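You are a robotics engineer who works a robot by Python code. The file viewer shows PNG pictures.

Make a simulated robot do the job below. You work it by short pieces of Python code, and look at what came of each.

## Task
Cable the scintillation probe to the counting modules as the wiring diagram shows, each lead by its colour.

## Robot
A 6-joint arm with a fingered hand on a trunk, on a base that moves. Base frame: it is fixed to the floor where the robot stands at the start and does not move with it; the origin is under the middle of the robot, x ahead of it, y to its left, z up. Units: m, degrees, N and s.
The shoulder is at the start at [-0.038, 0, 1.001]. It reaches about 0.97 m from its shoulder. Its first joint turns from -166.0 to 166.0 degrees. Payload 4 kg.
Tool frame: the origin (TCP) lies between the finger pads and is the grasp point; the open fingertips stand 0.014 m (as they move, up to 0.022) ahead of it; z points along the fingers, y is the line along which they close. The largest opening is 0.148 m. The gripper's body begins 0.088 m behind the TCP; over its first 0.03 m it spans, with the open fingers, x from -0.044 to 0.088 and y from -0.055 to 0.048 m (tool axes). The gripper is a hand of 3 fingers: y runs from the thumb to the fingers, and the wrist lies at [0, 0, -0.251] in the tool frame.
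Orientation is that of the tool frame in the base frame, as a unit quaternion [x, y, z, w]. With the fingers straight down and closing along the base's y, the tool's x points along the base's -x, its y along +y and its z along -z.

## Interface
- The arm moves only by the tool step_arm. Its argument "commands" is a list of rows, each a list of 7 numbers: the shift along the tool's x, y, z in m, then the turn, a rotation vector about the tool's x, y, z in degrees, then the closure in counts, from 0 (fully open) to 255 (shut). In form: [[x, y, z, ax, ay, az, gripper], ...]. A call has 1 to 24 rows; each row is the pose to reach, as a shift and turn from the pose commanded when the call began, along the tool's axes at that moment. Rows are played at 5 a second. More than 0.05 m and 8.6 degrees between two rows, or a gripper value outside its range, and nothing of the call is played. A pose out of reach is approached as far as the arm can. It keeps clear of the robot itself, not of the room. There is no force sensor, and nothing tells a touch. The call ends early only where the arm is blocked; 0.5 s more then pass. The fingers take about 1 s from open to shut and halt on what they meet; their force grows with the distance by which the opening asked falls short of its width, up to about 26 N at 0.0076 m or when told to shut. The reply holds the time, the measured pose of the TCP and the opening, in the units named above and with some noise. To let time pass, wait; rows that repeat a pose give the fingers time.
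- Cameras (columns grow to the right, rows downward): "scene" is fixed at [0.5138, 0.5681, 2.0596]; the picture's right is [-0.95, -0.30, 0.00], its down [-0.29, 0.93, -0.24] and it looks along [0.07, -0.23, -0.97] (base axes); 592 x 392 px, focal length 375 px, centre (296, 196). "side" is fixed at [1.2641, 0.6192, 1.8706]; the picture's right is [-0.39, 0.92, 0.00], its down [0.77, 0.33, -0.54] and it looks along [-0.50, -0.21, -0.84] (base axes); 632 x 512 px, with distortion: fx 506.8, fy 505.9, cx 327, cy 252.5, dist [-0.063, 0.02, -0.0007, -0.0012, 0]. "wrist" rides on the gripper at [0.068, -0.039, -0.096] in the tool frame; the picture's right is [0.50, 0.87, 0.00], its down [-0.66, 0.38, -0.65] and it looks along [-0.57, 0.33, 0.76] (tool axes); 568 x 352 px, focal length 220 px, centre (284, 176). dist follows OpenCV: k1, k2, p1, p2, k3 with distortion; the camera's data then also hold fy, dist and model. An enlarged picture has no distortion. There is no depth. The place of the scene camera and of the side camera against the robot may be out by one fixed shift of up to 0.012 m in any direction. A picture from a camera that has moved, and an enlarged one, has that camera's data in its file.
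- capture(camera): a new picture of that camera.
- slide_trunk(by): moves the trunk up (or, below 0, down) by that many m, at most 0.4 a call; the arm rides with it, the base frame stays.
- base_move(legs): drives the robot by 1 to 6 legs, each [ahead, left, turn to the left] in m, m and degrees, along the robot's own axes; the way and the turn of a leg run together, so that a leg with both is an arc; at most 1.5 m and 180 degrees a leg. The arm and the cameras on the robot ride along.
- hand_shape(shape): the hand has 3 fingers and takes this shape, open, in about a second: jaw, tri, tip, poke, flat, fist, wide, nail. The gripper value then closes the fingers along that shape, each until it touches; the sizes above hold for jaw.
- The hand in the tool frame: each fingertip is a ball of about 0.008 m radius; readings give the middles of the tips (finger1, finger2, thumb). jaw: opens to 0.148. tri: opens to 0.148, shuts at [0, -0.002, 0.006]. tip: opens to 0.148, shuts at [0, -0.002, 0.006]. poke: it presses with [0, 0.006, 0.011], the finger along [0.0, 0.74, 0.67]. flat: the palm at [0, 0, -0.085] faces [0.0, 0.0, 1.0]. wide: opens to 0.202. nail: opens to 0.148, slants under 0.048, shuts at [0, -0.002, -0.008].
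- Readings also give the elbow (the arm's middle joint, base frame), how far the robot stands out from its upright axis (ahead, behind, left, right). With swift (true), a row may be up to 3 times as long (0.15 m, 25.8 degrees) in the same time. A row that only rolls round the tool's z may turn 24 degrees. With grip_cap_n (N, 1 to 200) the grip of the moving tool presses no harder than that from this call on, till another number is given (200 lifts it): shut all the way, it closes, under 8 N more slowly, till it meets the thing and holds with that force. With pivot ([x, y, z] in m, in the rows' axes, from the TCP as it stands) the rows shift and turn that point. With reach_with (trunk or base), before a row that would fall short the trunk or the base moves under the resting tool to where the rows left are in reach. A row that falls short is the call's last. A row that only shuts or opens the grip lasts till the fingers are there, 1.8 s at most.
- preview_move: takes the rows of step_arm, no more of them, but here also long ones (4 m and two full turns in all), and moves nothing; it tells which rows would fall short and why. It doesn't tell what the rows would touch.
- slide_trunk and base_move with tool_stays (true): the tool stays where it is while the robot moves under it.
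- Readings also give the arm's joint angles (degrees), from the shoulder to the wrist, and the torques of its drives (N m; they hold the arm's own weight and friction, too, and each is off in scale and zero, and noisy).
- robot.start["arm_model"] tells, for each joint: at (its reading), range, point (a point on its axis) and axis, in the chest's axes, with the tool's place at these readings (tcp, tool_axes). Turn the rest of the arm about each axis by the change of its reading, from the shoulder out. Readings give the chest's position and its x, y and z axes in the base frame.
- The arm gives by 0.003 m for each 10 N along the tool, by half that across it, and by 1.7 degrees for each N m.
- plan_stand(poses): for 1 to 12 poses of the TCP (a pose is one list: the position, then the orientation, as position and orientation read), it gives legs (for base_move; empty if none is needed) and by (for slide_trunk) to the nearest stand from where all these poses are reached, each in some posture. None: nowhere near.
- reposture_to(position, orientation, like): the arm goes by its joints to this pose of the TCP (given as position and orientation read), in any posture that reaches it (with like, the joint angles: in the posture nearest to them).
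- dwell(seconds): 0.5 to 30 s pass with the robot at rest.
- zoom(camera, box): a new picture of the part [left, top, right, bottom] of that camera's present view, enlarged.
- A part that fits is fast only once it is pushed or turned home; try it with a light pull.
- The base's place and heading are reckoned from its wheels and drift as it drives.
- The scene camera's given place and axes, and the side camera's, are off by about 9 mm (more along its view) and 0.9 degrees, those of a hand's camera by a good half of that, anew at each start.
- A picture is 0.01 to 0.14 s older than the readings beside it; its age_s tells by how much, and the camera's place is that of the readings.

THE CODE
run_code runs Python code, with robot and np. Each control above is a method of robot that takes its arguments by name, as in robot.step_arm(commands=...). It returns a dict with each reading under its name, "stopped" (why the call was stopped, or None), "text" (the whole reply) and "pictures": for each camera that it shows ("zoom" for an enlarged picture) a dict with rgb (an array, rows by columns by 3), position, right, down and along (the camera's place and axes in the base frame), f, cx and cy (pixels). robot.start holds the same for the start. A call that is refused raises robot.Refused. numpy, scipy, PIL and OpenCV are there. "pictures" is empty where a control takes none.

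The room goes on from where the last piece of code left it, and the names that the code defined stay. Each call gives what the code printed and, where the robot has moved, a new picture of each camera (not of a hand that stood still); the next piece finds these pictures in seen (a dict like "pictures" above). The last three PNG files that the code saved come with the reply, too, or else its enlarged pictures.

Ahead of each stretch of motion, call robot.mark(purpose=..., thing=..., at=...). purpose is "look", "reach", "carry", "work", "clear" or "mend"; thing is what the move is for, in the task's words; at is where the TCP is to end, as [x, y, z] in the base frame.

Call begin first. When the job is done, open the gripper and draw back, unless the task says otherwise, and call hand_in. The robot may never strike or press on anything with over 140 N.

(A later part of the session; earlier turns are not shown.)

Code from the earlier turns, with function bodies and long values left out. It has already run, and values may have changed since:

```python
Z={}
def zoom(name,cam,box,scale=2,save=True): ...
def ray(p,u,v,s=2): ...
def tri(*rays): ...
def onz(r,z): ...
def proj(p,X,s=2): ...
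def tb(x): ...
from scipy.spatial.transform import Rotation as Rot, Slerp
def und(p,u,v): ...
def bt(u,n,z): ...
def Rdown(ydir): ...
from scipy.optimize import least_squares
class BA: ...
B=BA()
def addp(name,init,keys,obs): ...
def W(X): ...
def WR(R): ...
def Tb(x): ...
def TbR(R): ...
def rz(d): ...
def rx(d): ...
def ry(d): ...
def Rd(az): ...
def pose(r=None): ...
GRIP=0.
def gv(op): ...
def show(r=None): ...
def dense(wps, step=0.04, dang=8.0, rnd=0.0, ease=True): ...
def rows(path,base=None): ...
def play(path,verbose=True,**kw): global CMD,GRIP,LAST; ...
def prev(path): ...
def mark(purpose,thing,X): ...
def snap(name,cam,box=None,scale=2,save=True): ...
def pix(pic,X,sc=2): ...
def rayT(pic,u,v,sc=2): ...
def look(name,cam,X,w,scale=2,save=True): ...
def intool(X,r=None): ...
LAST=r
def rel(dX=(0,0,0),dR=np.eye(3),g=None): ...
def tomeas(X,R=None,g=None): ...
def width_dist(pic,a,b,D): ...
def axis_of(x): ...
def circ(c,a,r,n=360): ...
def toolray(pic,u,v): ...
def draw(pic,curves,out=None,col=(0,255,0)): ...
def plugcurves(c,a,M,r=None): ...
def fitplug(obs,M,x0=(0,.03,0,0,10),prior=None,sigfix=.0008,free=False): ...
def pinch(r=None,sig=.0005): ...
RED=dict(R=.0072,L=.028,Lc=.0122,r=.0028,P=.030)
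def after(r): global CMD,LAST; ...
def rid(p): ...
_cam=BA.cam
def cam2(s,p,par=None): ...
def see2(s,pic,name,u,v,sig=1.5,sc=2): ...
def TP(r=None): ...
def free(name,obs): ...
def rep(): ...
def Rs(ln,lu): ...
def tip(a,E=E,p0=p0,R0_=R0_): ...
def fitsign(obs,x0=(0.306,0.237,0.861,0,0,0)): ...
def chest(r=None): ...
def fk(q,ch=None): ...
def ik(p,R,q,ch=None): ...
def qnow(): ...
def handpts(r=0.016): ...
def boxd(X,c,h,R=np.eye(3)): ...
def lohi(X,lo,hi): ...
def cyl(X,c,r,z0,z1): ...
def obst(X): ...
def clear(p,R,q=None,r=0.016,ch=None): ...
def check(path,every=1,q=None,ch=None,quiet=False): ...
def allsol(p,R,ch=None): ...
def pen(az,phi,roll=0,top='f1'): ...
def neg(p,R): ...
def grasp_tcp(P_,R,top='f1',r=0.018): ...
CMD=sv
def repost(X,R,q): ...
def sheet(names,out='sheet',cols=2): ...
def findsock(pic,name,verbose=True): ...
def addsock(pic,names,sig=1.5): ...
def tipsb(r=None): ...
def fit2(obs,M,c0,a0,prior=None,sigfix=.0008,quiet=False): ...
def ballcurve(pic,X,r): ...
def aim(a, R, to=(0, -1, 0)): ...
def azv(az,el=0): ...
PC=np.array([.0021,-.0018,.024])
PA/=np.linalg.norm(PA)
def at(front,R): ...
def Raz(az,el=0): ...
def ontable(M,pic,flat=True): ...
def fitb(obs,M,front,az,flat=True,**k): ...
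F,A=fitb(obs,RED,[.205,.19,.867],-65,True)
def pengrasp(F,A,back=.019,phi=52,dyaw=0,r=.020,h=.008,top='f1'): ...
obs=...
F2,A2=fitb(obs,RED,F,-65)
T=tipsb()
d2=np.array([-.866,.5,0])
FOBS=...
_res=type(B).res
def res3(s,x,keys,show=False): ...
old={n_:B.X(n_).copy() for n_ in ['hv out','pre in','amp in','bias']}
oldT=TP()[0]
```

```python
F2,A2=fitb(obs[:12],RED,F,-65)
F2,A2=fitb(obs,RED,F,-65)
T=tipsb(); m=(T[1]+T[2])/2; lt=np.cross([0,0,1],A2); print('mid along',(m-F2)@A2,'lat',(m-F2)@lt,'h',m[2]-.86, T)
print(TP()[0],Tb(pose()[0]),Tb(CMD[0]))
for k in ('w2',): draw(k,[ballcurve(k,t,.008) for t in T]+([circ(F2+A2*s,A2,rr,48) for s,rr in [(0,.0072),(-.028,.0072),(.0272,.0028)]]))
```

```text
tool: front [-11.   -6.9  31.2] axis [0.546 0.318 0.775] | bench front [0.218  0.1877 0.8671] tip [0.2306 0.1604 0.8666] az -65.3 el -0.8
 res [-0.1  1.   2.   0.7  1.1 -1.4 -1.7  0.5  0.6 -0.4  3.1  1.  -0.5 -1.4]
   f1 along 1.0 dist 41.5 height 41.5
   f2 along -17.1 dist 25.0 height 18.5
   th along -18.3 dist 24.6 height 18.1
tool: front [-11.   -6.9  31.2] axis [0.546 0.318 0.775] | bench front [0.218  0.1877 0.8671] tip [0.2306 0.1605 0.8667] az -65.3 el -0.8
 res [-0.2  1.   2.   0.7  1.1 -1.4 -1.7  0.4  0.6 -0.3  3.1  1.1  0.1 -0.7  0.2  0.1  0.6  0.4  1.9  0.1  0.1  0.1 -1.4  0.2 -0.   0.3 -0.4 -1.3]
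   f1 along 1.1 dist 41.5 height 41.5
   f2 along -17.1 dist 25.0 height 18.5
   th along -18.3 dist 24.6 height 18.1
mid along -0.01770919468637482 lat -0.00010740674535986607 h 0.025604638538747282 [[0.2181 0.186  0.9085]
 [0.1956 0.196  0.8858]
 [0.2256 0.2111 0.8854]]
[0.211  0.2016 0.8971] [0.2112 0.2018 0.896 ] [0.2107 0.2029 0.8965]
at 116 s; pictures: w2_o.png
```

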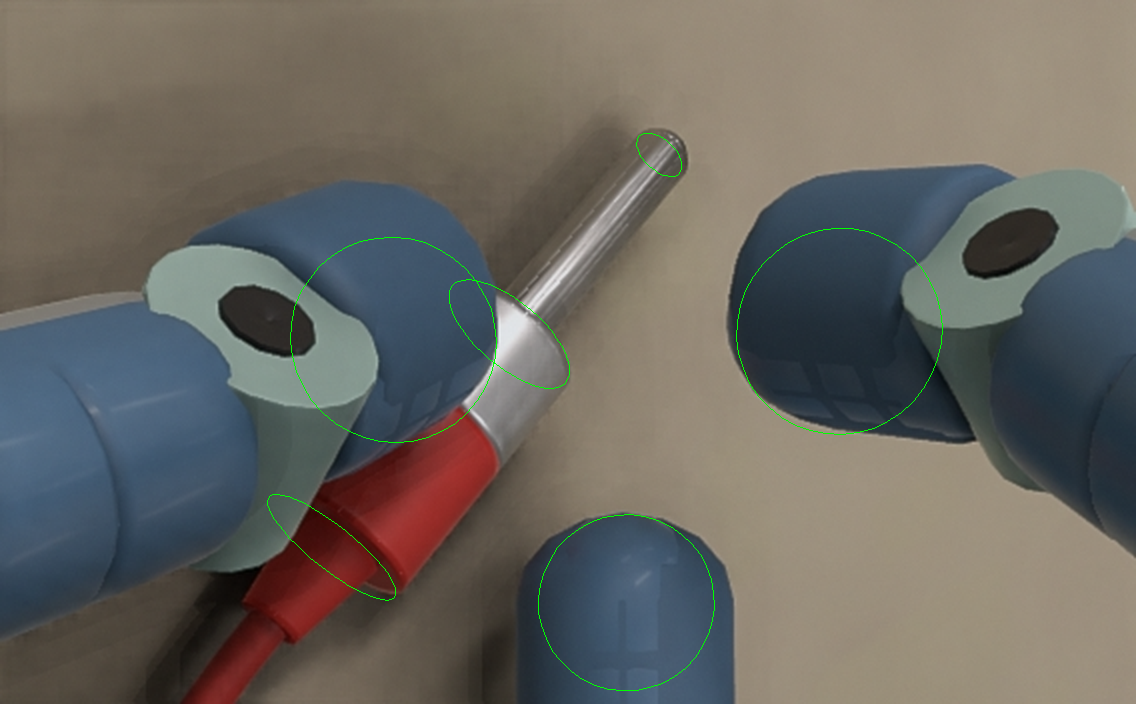

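```python
play([rel(-.002*A2+[0,0,-.009]),rel(-.002*A2+[0,0,-.0145]),rel(-.002*A2+[0,0,-.0172])])
T=tipsb(); m=(T[1]+T[2])/2; print('mid along',(m-F2)@A2,'lat',(m-F2)@lt,'h',m[2]-.86, T)
p=snap('w2','wrist',[214,86,374,186])
```

```text
t 116.5 stopped None TCP [0.2092 0.2045 0.8802] z [ 0.3242 -0.6942 -0.6426] yaz -134.8 w 0.0232
  cmd-meas mm [ 0.7075  0.2303 -0.8561] deg [-0.0837  0.2087 -0.1398]
  tips [[0.0171, 0.01, 0.0058], [-0.0164, 0.0094, 0.0062], [0.0, -0.0189, 0.0058]] q [18.6, 40.1, 0.0, 138.5, -41.7, -54.2, 58.7] tau [1.31, -16.81, -0.08, -1.29, 0.5, 0.04, 0.07]
mid along -0.02050187318548642 lat -0.0009421189542299462 h 0.009083765515226605 [[0.2163 0.1889 0.8916]
 [0.1938 0.1989 0.8689]
 [0.2234 0.2129 0.8693]]
at 116 s; pictures: scene, wrist, side, w2.png
```

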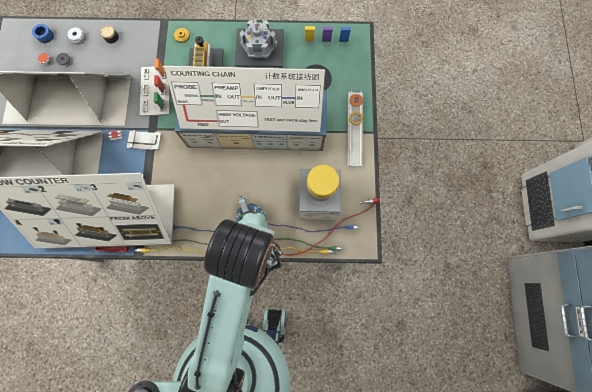

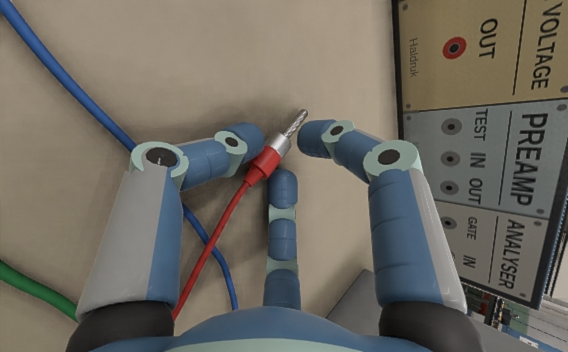

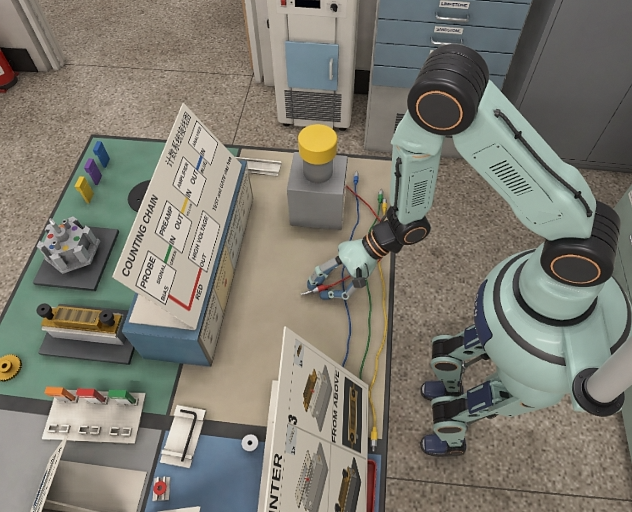

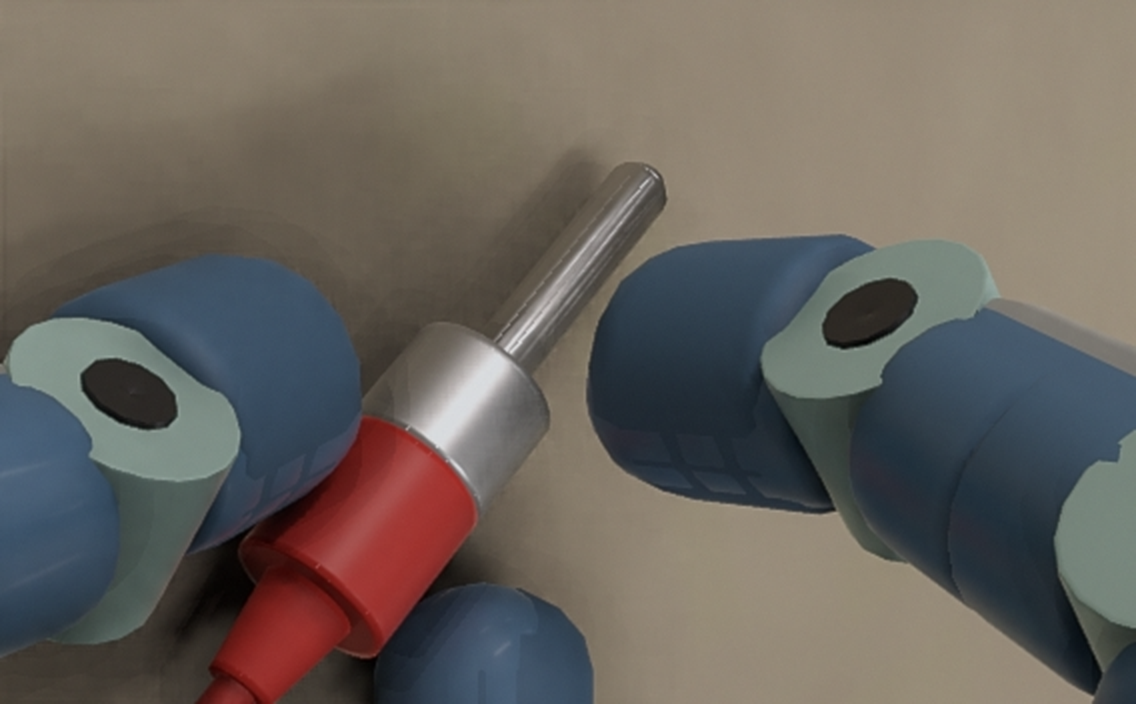

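```python
g=gv(.016)
w1=rel([0,0,-.0008],g=gv(.0195)); w2=rel([0,0,-.0008],g=g)
play([w1,w2,w2,w2,w2]+[rel([0,0,z],g=g) for z in (.002,.007,.015,.024)])
print(tipsb())
p=snap('w2','wrist',[214,86,374,186])
Xc=TP()[0]+A2*.02+[0,0,-.01]
p=look('s1','side',Xc,70)
```

```text
t 118.9 stopped None TCP [0.212  0.2038 0.9013] z [ 0.3227 -0.6933 -0.6444] yaz -134.8 w 0.0187
  cmd-meas mm [-2.0904  0.9997  2.0439] deg [-0.17    0.0887 -0.1254]
  tips [[0.0092, 0.0046, 0.0027], [-0.0118, 0.0069, 0.0044], [0.0002, -0.0162, 0.005]] q [18.5, 35.8, 0.0, 139.7, -43.0, -51.7, 61.3] tau [-0.78, -18.86, -0.17, -1.74, 0.18, -0.53, 0.15]
[[0.2162 0.1961 0.9074]
 [0.2008 0.1997 0.8933]
 [0.2243 0.2109 0.8921]]
at 119 s; pictures: scene, wrist, side, w2.png, s1.png
```

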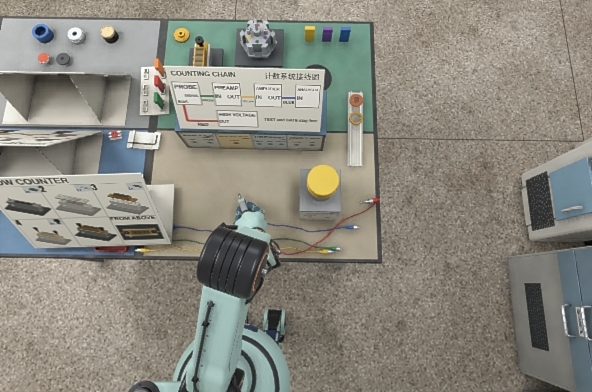

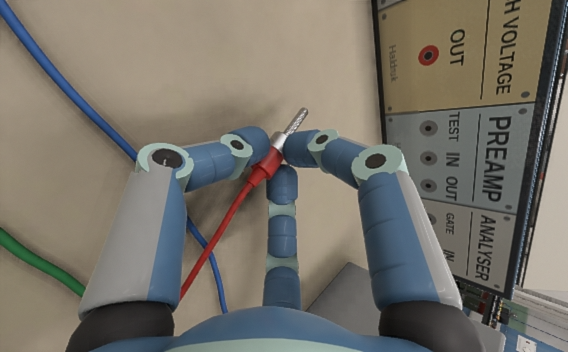

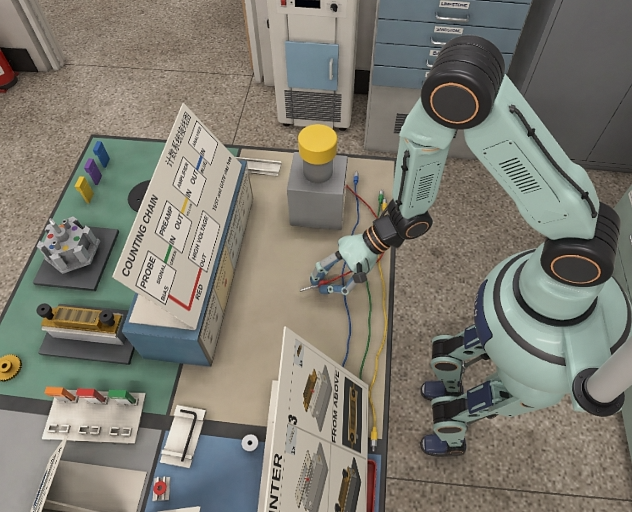

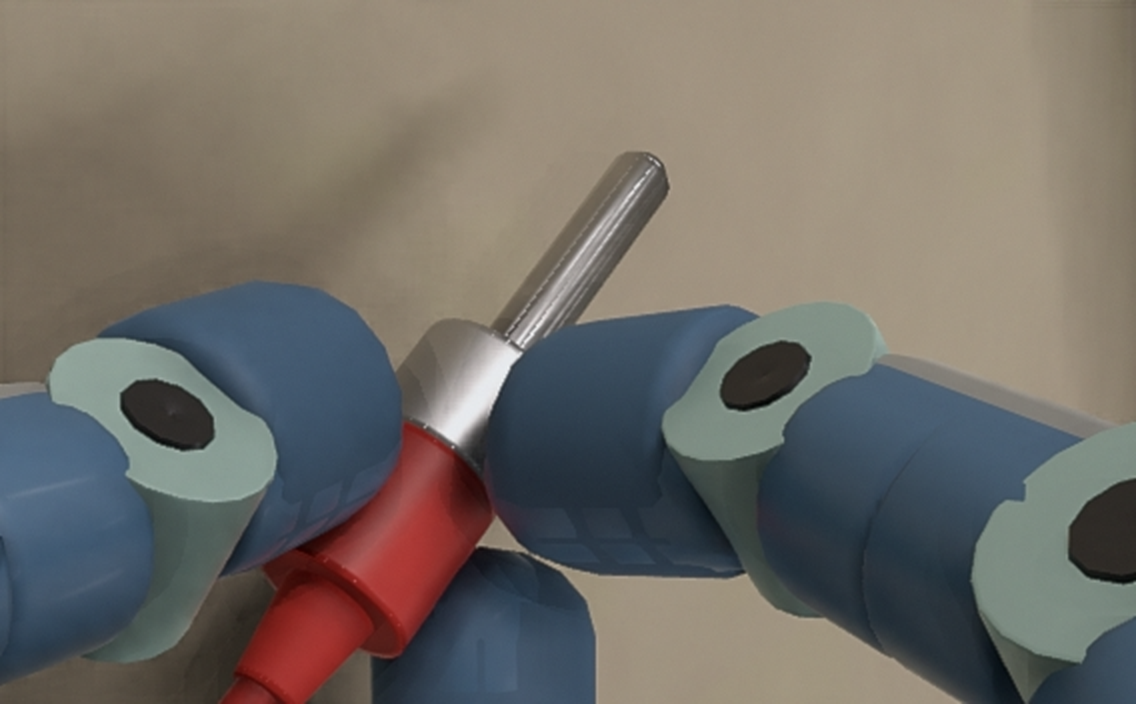

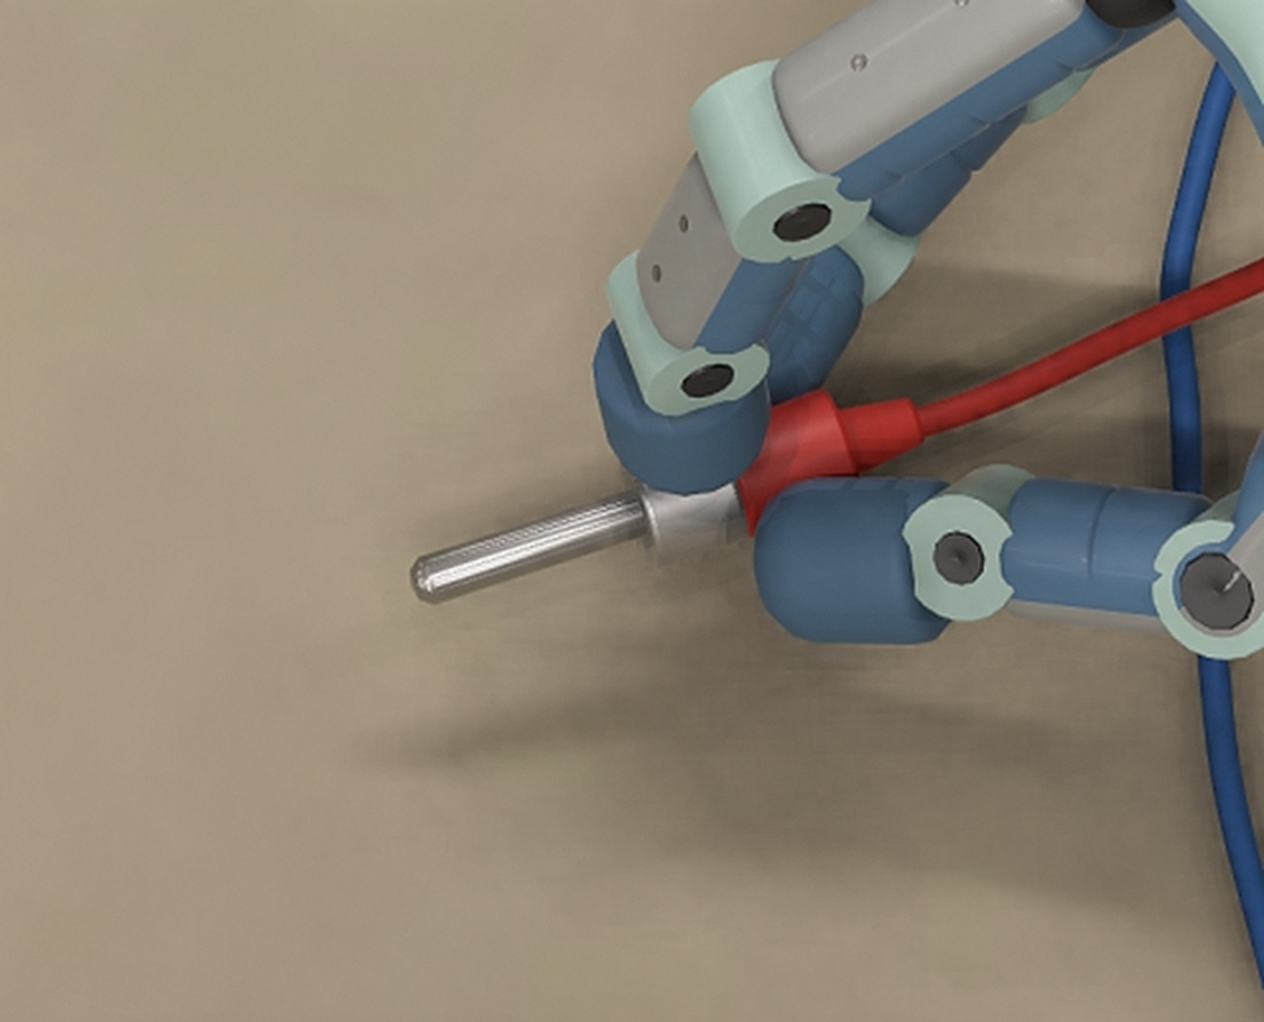

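```python
obs=[('w2','tip',646,151),('w2','pin',497,318),('w2','pin',605,175),('w2','pin',580,318),('w2','pin',660,205),('w2','front',455,319),('w2','front',505,337),('w2','body',408,355),('w2','body',470,556),('w2','body',420,630),('w2','rear',392,657),('w2','rear',370,600),('w2','rear',320,561),('w2','col',450,448),
('s1','ball',434,580),('s1','pin',530,528),('s1','pin',540,570),('s1','pin',620,497),('s1','front',650,520),('s1','body',800,398),('s1','rear',845,435),('s1','col',742,510)]
c,a=fit2(obs,RED,PC,PA)
c_,a_=fit2(obs[:14],RED,PC,PA)
draw('w2',plugcurves(c,a,RED))
```

```text
tool: front [ 2.7  3.6 20.6] axis [0.527 0.284 0.801] | bench front [0.2181 0.1864 0.8912] tip [0.2312 0.1594 0.8894] az -64.2 el -3.3
 res [ 1.3  1.4  0.8  1.7  1.5 -1.2 -2.5  1.4  0.8  1.3 -1.7  0.8  2.  -1.9 -0.2 -0.7 -0.3 -0.9  0.1 -0.5 -0.5  0.2  0.2 -1.1 -0.1  2.8 -0.2]
   f1 along -10.6 dist 15.9 height 15.6
   f2 along -19.6 dist 9.8 height 0.9
   th along -19.4 dist 16.3 height -0.2
tool: front [ 1.5  4.4 23. ] axis [0.553 0.276 0.786] | bench front [0.2175 0.1845 0.8891] tip [0.2311 0.1578 0.8881] az -63.0 el -2.0
 res [ 0.5  2.1  0.9  1.7  1.8 -0.3 -1.8  2.7  0.8  1.2 -0.7  0.3  1.9 -1.4]
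   f1 along -11.6 dist 18.3 height 17.9
   f2 along -21.3 dist 8.7 height 3.4
   th along -20.5 dist 18.1 height 2.2
at 119 s; pictures: w2_o.png
```

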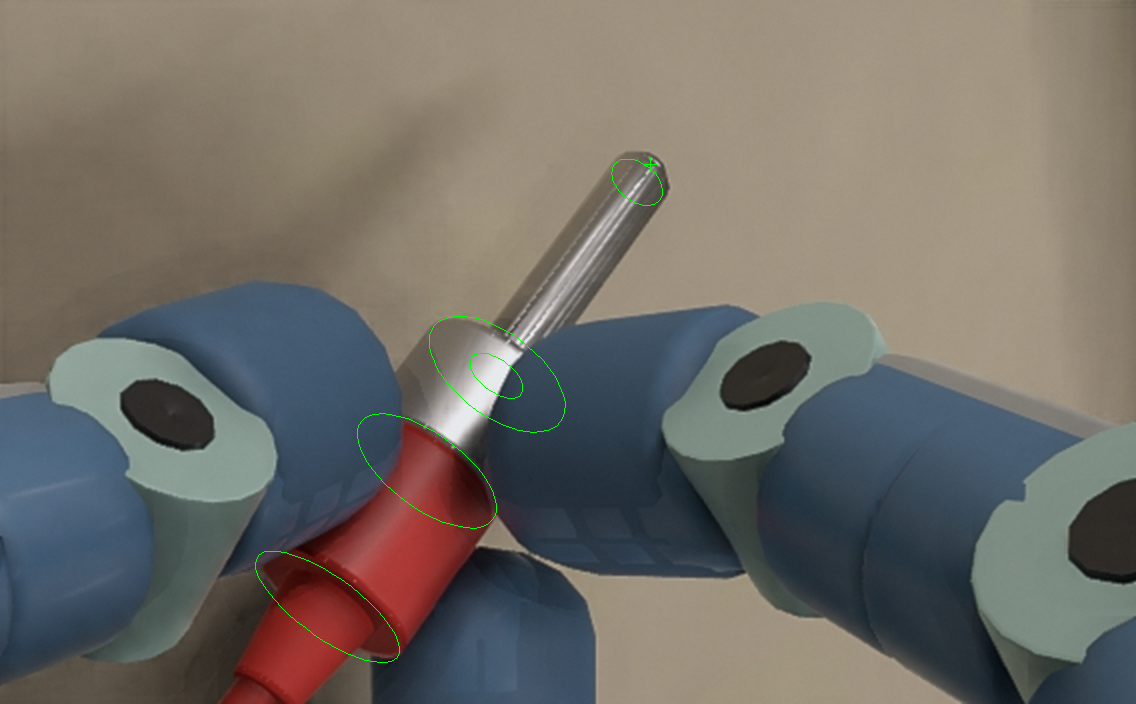

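```python
def touch3(r=None,s2=.0005,s1=.001):
    T_=np.array((r or LAST)['fingertips'])
    def f(c,a):
        d=[np.linalg.norm(np.cross(t-c,a)) for t in T_]
        return [(d[1]-d[2])/s2/1.4]+([(d[0]-(d[1]+d[2])/2)/s1] if s1 else [])
    return f
for M in (RED,dict(RED,R=.0072,L=.0265,Lc=.0115,r=.0029,P=.029),dict(RED,R=.007,L=.026,Lc=.0115,r=.003,P=.029)):
    c,a=fit2(obs,M,PC,PA,touch3(),sigfix=.0012)
```

```text
tool: front [ 4.3  2.5 17.1] axis [0.504 0.292 0.813] | bench front [0.2188 0.189  0.8941] tip [0.2314 0.1618 0.8918] az -65.2 el -4.5
 res [ 1.4  0.8  0.7  1.4  0.9 -2.  -3.1 -0.1  0.4  0.9 -1.7  2.7  3.4 -1.6 -0.  -0.2 -0.  -1.   0.1 -0.4  0.3  0.8  1.2 -0.5 -0.7  1.1 -2.1 -3.5 -0.6]
   f1 along -8.6 dist 12.7 height 12.6
   f2 along -17.2 dist 12.1 height -2.2
   th along -17.4 dist 14.5 height -3.4
tool: front [ 4.5  2.4 16.6] axis [0.545 0.286 0.788] | bench front [0.2189 0.1894 0.8945] tip [0.2317 0.1634 0.8934] az -63.7 el -2.1
 res [ 0.6  0.3  0.1  0.7  0.1 -1.1 -1.4 -0.1  0.4  1.1 -1.4  0.5  1.2 -1.4 -1.  -1.1 -1.8 -1.2 -0.4 -0.7  0.8  0.6  0.4  0.3 -1.2  0.8 -2.6 -4.1 -0.6]
   f1 along -7.8 dist 12.6 height 12.6
   f2 along -17.2 dist 11.8 height -1.9
   th along -16.8 dist 14.7 height -3.1
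tool: front [ 5.3  1.9 14.8] axis [0.532 0.286 0.797] | bench front [0.2192 0.1907 0.896 ] tip [0.2318 0.1646 0.8944] az -64.1 el -3.0
 res [ 0.9 -0.4 -0.8  0.1 -0.3 -0.2 -0.8  0.5  0.6  1.1 -1.  -0.5  0.4 -0.6 -3.7 -2.6 -6.6 -1.8 -0.5 -1.3 -0.1  0.8 -2.4  0.7 -1.7  0.8 -1.9 -1.6 -2.5]
   f1 along -6.8 dist 11.1 height 11.1
   f2 along -16.0 dist 13.1 height -3.5
   th along -15.7 dist 14.2 height -4.7
at 119 s; pictures: none, as the robot has not moved
```

```python
PC=np.array([.0036,.003,.0187]); PA=np.array([.52,.287,.804]); PA/=np.linalg.norm(PA)
R0=TbR(CMD[1]); RI=aim(PA,R0); S=B.X('hv out')
wps=[(at([.236,.11,.913],Raz(-80)),Raz(-80),GRIP),(at(S+[0,.042,0],RI),RI,GRIP)]
path=dense(wps,step=.02,dang=5,rnd=1.5); q=check(path,4)
mark('carry','red lead',at(S,RI))
play(path)
p=snap('w_i1','wrist',[234,66,394,166])
p=look('s_i1','side',S+[0,.02,0],70)
p=look('c1','scene',np.array([.02,.22,.88]),240)
```

```text
0 [0.213 0.196 0.905] [ 17.  35. 140. -39. -52.  61.] dq 4 
4 [0.234 0.124 0.919] [  4.  36. 133. -14. -48.  62.] dq 6 
8 [0.246 0.06  0.92 ] [ -2.  38. 122.   5. -39.  58.] dq 3 
rows 9 max dq 6 {'table': (26, 'f150', 0), 'bin': (37, 'f30', 8), 'diag': (59, 'f30', 8), 'probe': (100, 'palm', 0), 'sign': (126, 'cam', 4)}
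t 121.2 stopped None TCP [0.2466 0.0591 0.9197] z [-0.0049 -0.8012 -0.5983] yaz -161.5 w 0.0167
  cmd-meas mm [-0.5537  0.7212  0.5657] deg [-0.2996  0.2176 -0.1159]
  tips [[0.01, 0.0063, 0.0047], [-0.0123, 0.0072, 0.0053], [0.0002, -0.0162, 0.005]] q [-2.2, 38.5, 0.0, 121.3, 4.8, -38.9, 58.6] tau [-0.47, -22.29, -0.25, -3.08, 0.03, -0.73, 0.12]
at 121 s; pictures: scene, wrist, side, w_i1.png, s_i1.png, c1.png
```

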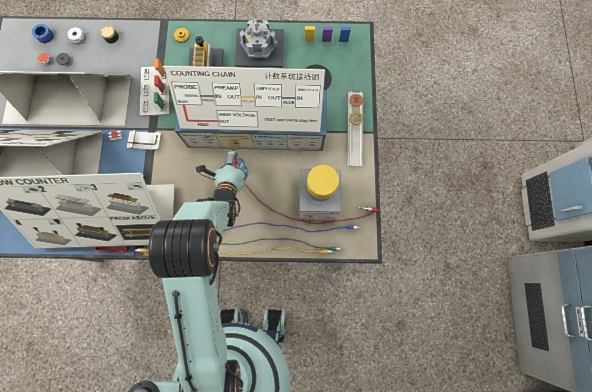

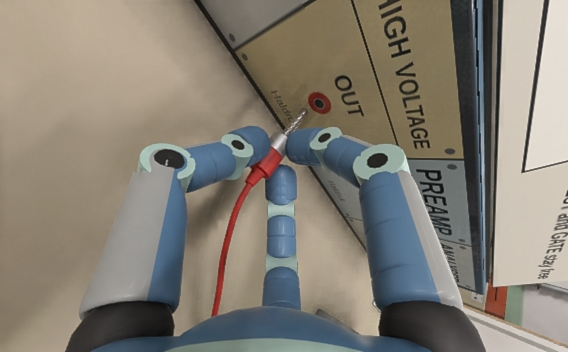

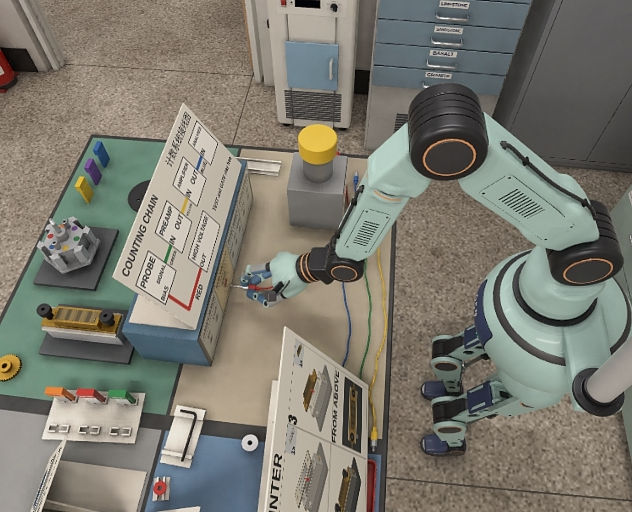

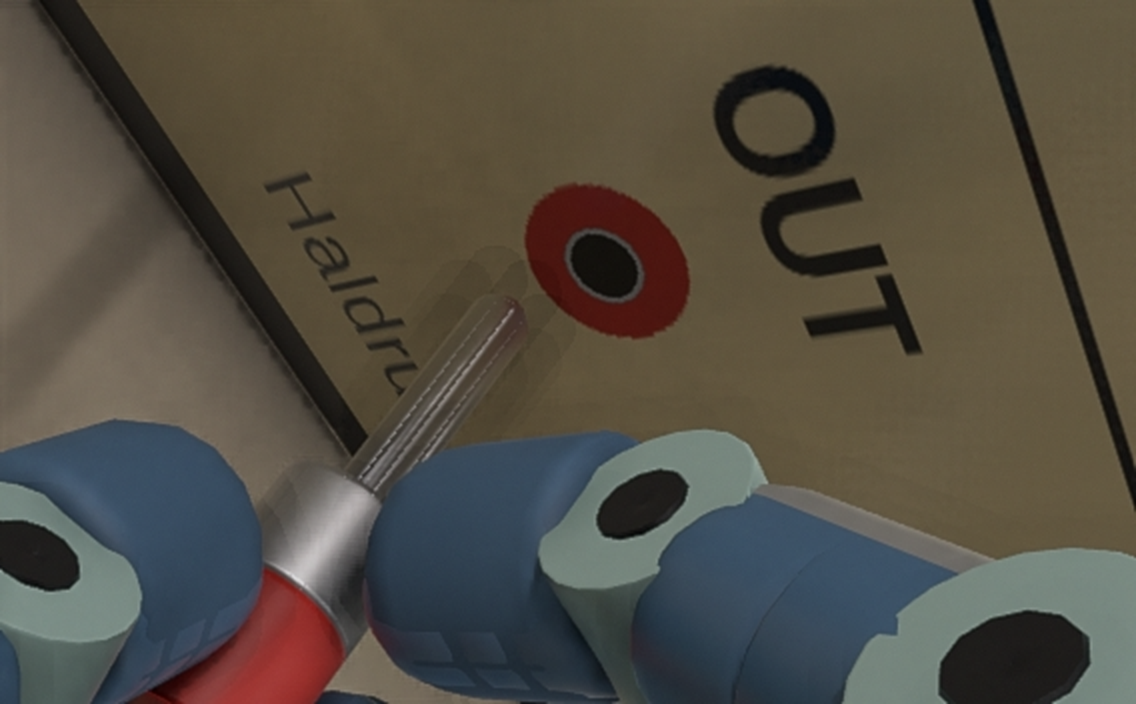

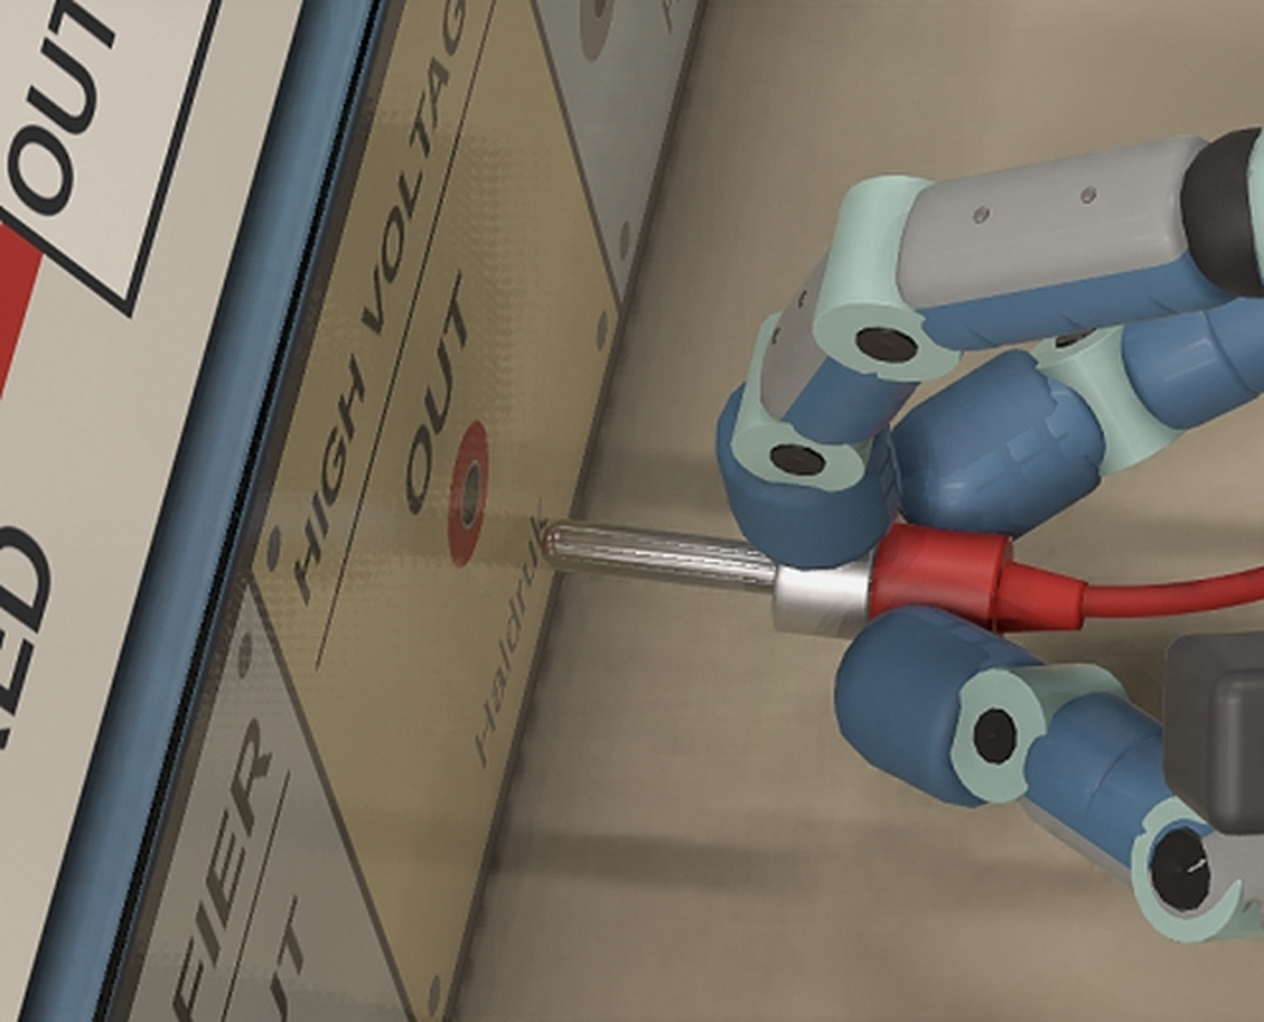

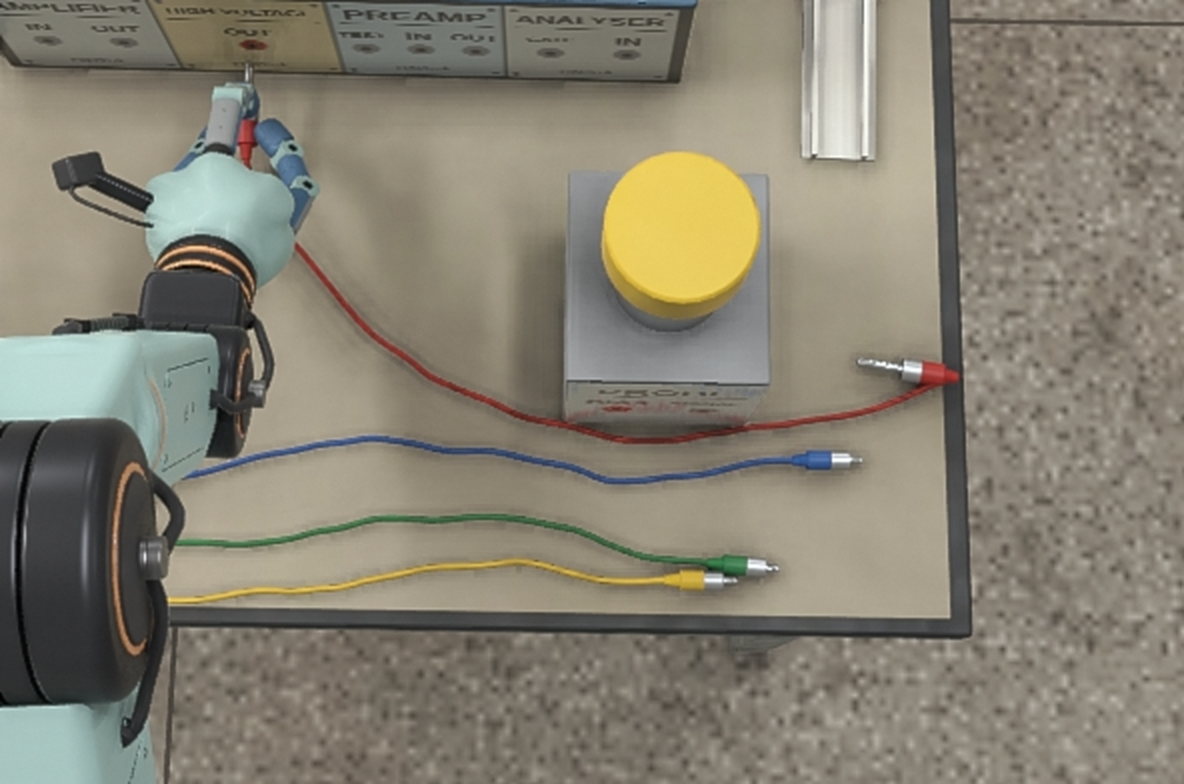

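```python
g=gv(.009)
w=rel(g=g)
play([w,w,w],grip_cap_n=13)
p=snap('w_i2','wrist',[224,86,384,186])
p=look('s_i2','side',S+[0,.03,0],66)
p=look('d_i2','scene',S+[0,.03,0],66)
```

```text
t 122.0 stopped None TCP [0.2465 0.0592 0.9196] z [-0.0038 -0.8024 -0.5968] yaz -161.6 w 0.0162
  cmd-meas mm [-0.488   0.596   0.6657] deg [-0.1872  0.3157 -0.1187]
  tips [[0.006, 0.0043, 0.0019], [-0.0117, 0.0083, 0.0046], [-0.0002, -0.0144, 0.0053]] q [-2.2, 38.5, 0.0, 121.4, 4.8, -39.0, 58.6] tau [-0.84, -21.88, -0.37, -3.34, 0.13, -0.63, 0.09]
at 122 s; pictures: scene, wrist, side, w_i2.png, s_i2.png, d_i2.png
```

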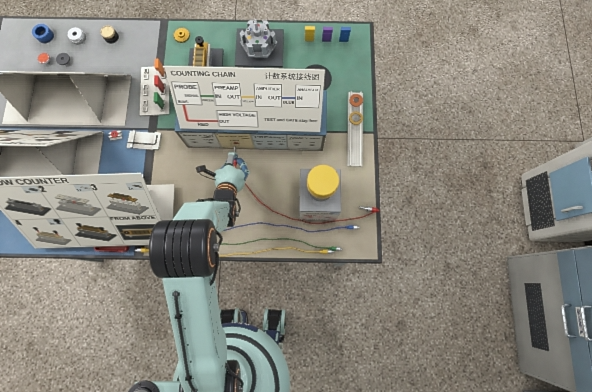

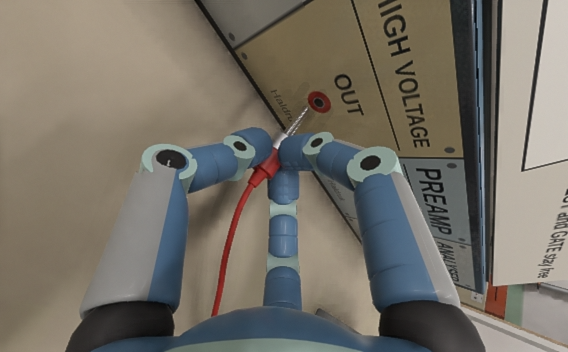

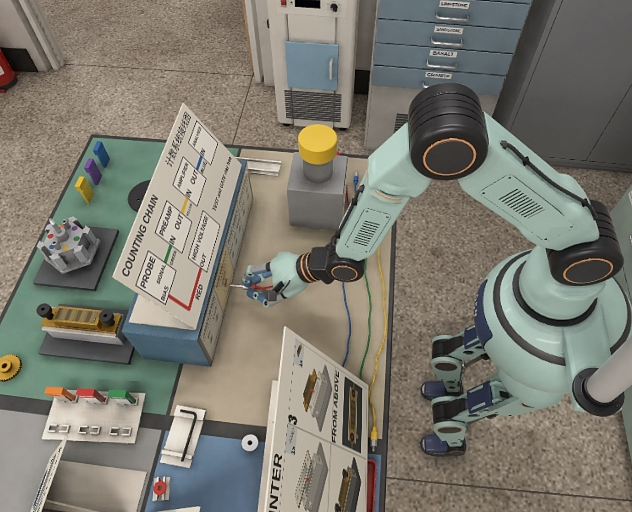

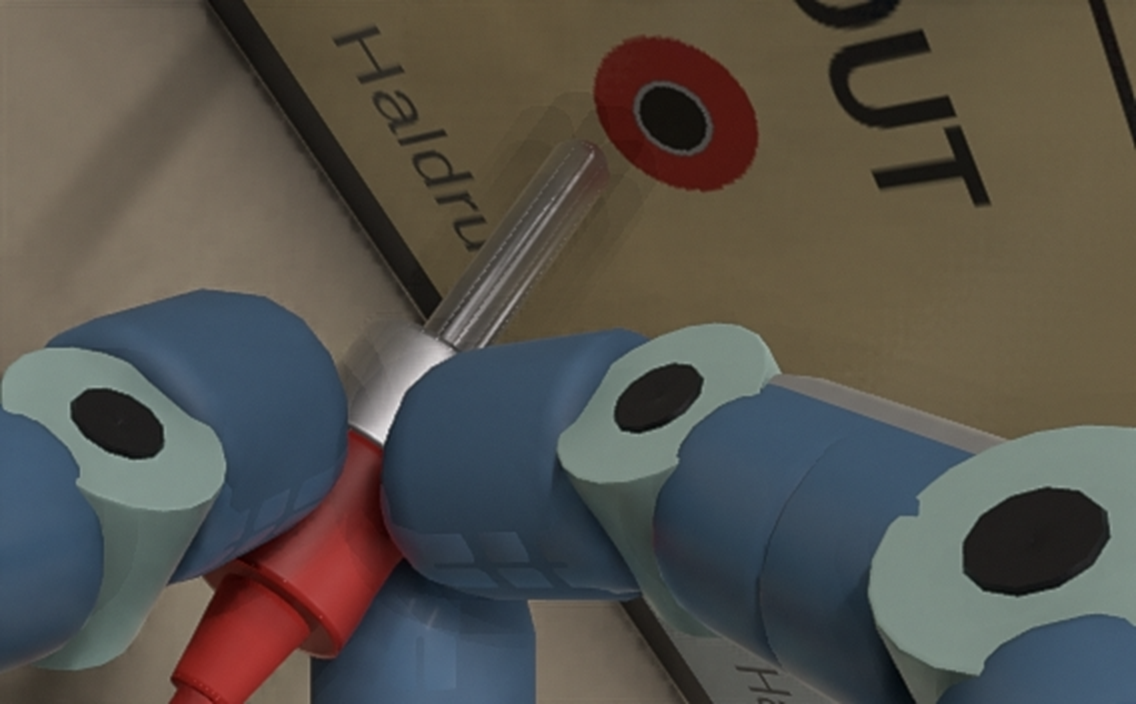

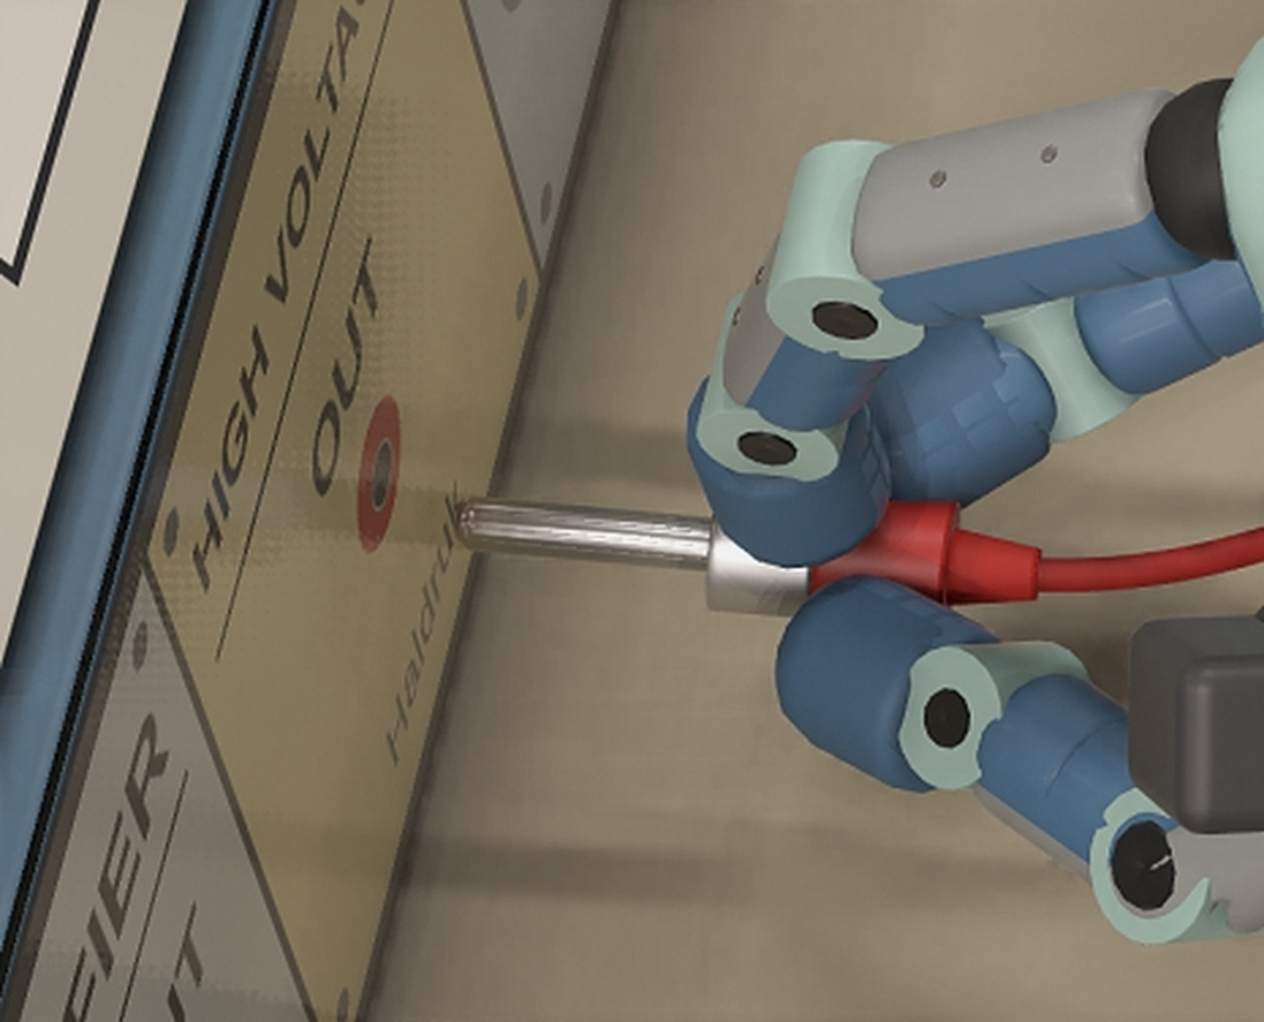

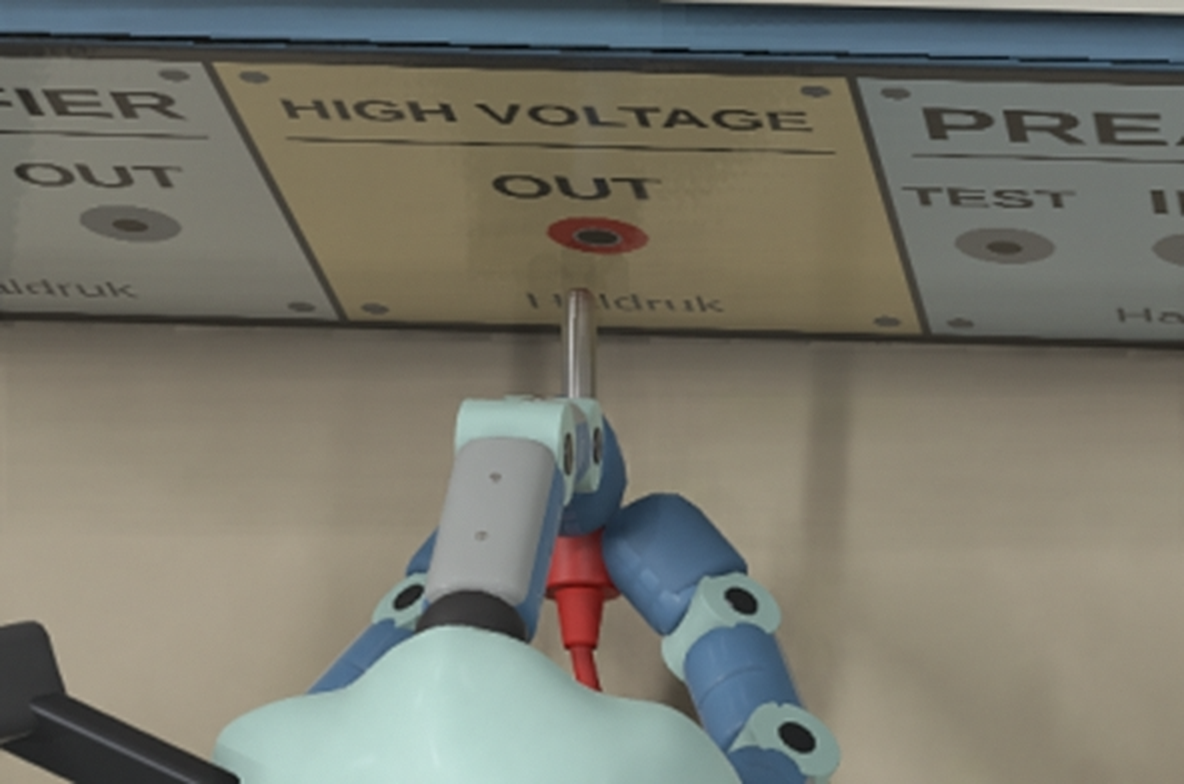

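```python
def fitrel(obs,socks,S,M,d0=.04,quiet=False):
    off={}
    for pic,(u,v) in socks.items():
        o,d=rayT(pic,u,v); w=S-o; off[pic]=w-d*(w@d)
    O_=[(k,rayT(pic,u,v)[0]+off.get(pic,0)-S,rayT(pic,u,v)[1],Z[pic]['cam']) for pic,k,u,v in obs]
    def f(x):
        c=x[:3];a=azv(x[3],x[4]);out=[];m=M
        for k,o,d,cam in O_:
            sg={'wrist':.0002,'side':.00025,'scene':.0003}[cam]
            if k in('body','pin'):
                n=np.cross(d,a);n/=np.linalg.norm(n); e=abs((c-o)@n)-(m['R'] if k=='body' else m['r'])
            elif k=='tip': e=np.linalg.norm(np.cross(c+a*(m['P']-m['r'])-o,d))-m['r']
            elif k in('ball','boot'):
                v=c+a*((m['P']-m['r']) if k=='ball' else -m['L']-.0102)-o; v=v-d*(v@d); out+=list(v/sg*([1,1,1] if k=='ball' else np.array([1,.3,1]))); continue
            else:
                s={'front':0,'col':-m['Lc'],'rear':-m['L'],'base':0}[k]
                t=((c+a*s-o)@a)/(d@a); q=o+t*d-c-a*s; rr=np.linalg.norm(q); tg=np.cross(a,q/rr)
                n=np.cross(d,tg);n/=np.linalg.norm(n); e=(rr-(m['r'] if k=='base' else m['R']))*abs(n@q/rr)
                if abs(d@a)<.25: # seen from the side: use the near surface
                    op=o-c-a*((o-c)@a); dp=d-a*(d@a); t=-(op@dp)/(dp@dp); h=m['R']**2-np.sum((op+t*dp)**2); t-=np.sqrt(max(h,0)/(dp@dp)); e=(o+t*d-c)@a-s
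            out.append(e/sg)
        return np.array(out)
    r=least_squares(f,[0,d0,0,-90,0],x_scale=[.001]*3+[1,1],loss='soft_l1',f_scale=2)
    c=r.x[:3];a=azv(*r.x[3:5]); sd=np.sqrt(np.diag(np.linalg.inv(r.jac.T@r.jac)))
    print('rel front',(c*1000).round(1),'tip',((c+a*M['P'])*1000).round(1),'az %.1f el %.1f'%tuple(r.x[3:5]),'sd',(sd*[1e3,1e3,1e3,1,1]).round(1),'offs',{k:(v*1000).round(1) for k,v in off.items()})
    if not quiet: print(' res',r.fun.round(1))
    p,R=TP(Z[obs[0][0]]['read']); ct=R.T@(S+c-p); at_=R.T@a; print(' tool',(ct*1000).round(1),at_.round(3))
    for nm,t in zip(('f1','f2','th'),np.array(Z[obs[0][0]]['read']['fingertips'])):
        v=t-ct; s=v@at_; vb=R@(v-at_*s); print('  ',nm,'along %.1f dist %.1f height %.1f'%(s*1000,np.linalg.norm(vb)*1000,vb[2]*1000),end=';')
    print(); return c,a
obs=[('w_i2','tip',588,140),('w_i2','pin',432,315),('w_i2','pin',545,165),('w_i2','pin',495,333),('w_i2','pin',598,192),('w_i2','front',400,319),('w_i2','front',440,337),('w_i2','body',345,362),('w_i2','body',385,582),('w_i2','rear',322,656),('w_i2','rear',300,602),('w_i2','col',365,433),
('s_i2','ball',480,522),('s_i2','pin',560,503),('s_i2','pin',560,553),('s_i2','pin',690,515),('s_i2','pin',690,566),('s_i2','front',709,570),('s_i2','body',760,613),('s_i2','body',920,502),('s_i2','rear',943,560),('s_i2','col',808,580),('s_i2','boot',1038,575),
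('d_i2','ball',579,303),('d_i2','pin',563,380),('d_i2','pin',595,380),('d_i2','boot',581,647)]
c,a=fitrel(obs,{'w_i2':(673,118),'s_i2':(380,474),'d_i2':(598,236)},S,RED)
```

```text
rel front [ 1.8 38.3 -5.3] tip [ 3.2  8.4 -3.5] az -87.3 el 3.6 sd [0.1 0.2 0.2 0.2 0.4] offs {'w_i2': array([ 0.7,  0.7, -1.3]), 's_i2': array([ 0.5, -0. , -0.3]), 'd_i2': array([-0.2,  0.1, -0.1])}
 res [ 0.5  1.8  0.5 -1.1  0.1 -1.4 -2.2 -1.1  0.8 -1.8  1.1  0.3  0.9 -1.9  0.   1.4 -1.1  1.3 -0.5 -2.9  0.4 -0.9  3.5  0.7 -0.8  1.  -0.3 -0.8 -1.1  0.3  0.9
 -0.4  1.   0.8 -0.6]
 tool [ 2.6  1.  23.9] [0.586 0.273 0.763]
   f1 along -13.9 dist 17.7 height 17.7;   f2 along -21.1 dist 13.6 height 5.8;   th along -20.0 dist 13.8 height 4.3;
at 122 s; pictures: none, as the robot has not moved
```

```python
def corr(c,a,S,M,tipn,k=1.0,dz=0,du=0):
    # waypoint that turns the plug square and puts its tip on the socket's axis, tipn before the face
    p,R=TP(); v=np.cross(a,[0,-1,0]); dR=Rot.from_rotvec(v*k).as_matrix(); tip=S+c+a*M['P']
    pn=S+[du,tipn,dz]+dR@(p-tip)
    return rel(pn-p,dR)
w=corr(c,a,S,RED,.002)
mark('work','red lead',at(S,RI))
w0=(w[0]+[0,.003,0],w[1],w[2])
play([w0,w])
p=snap('w_i3','wrist',[224,86,384,186])
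p=look('s_i3','side',S+[0,.03,0],66)
p=look('d_i3','scene',S+[0,.03,0],66)
```

```text
t 122.9 stopped None TCP [0.2453 0.0519 0.9268] z [-0.0399 -0.763  -0.6452] yaz -162.7 w 0.0142
  cmd-meas mm [-0.1175  0.7162  0.0774] deg [-0.1631  0.2422 -0.2466]
  tips [[0.0055, 0.0024, 0.0018], [-0.0117, 0.0083, 0.0046], [0.0004, -0.0148, 0.0052]] q [-3.2, 36.9, 0.0, 118.6, 11.2, -31.4, 55.1] tau [-1.19, -21.91, -0.34, -3.34, 0.08, -0.67, 0.09]
at 123 s; pictures: scene, wrist, side, w_i3.png, s_i3.png, d_i3.png
```

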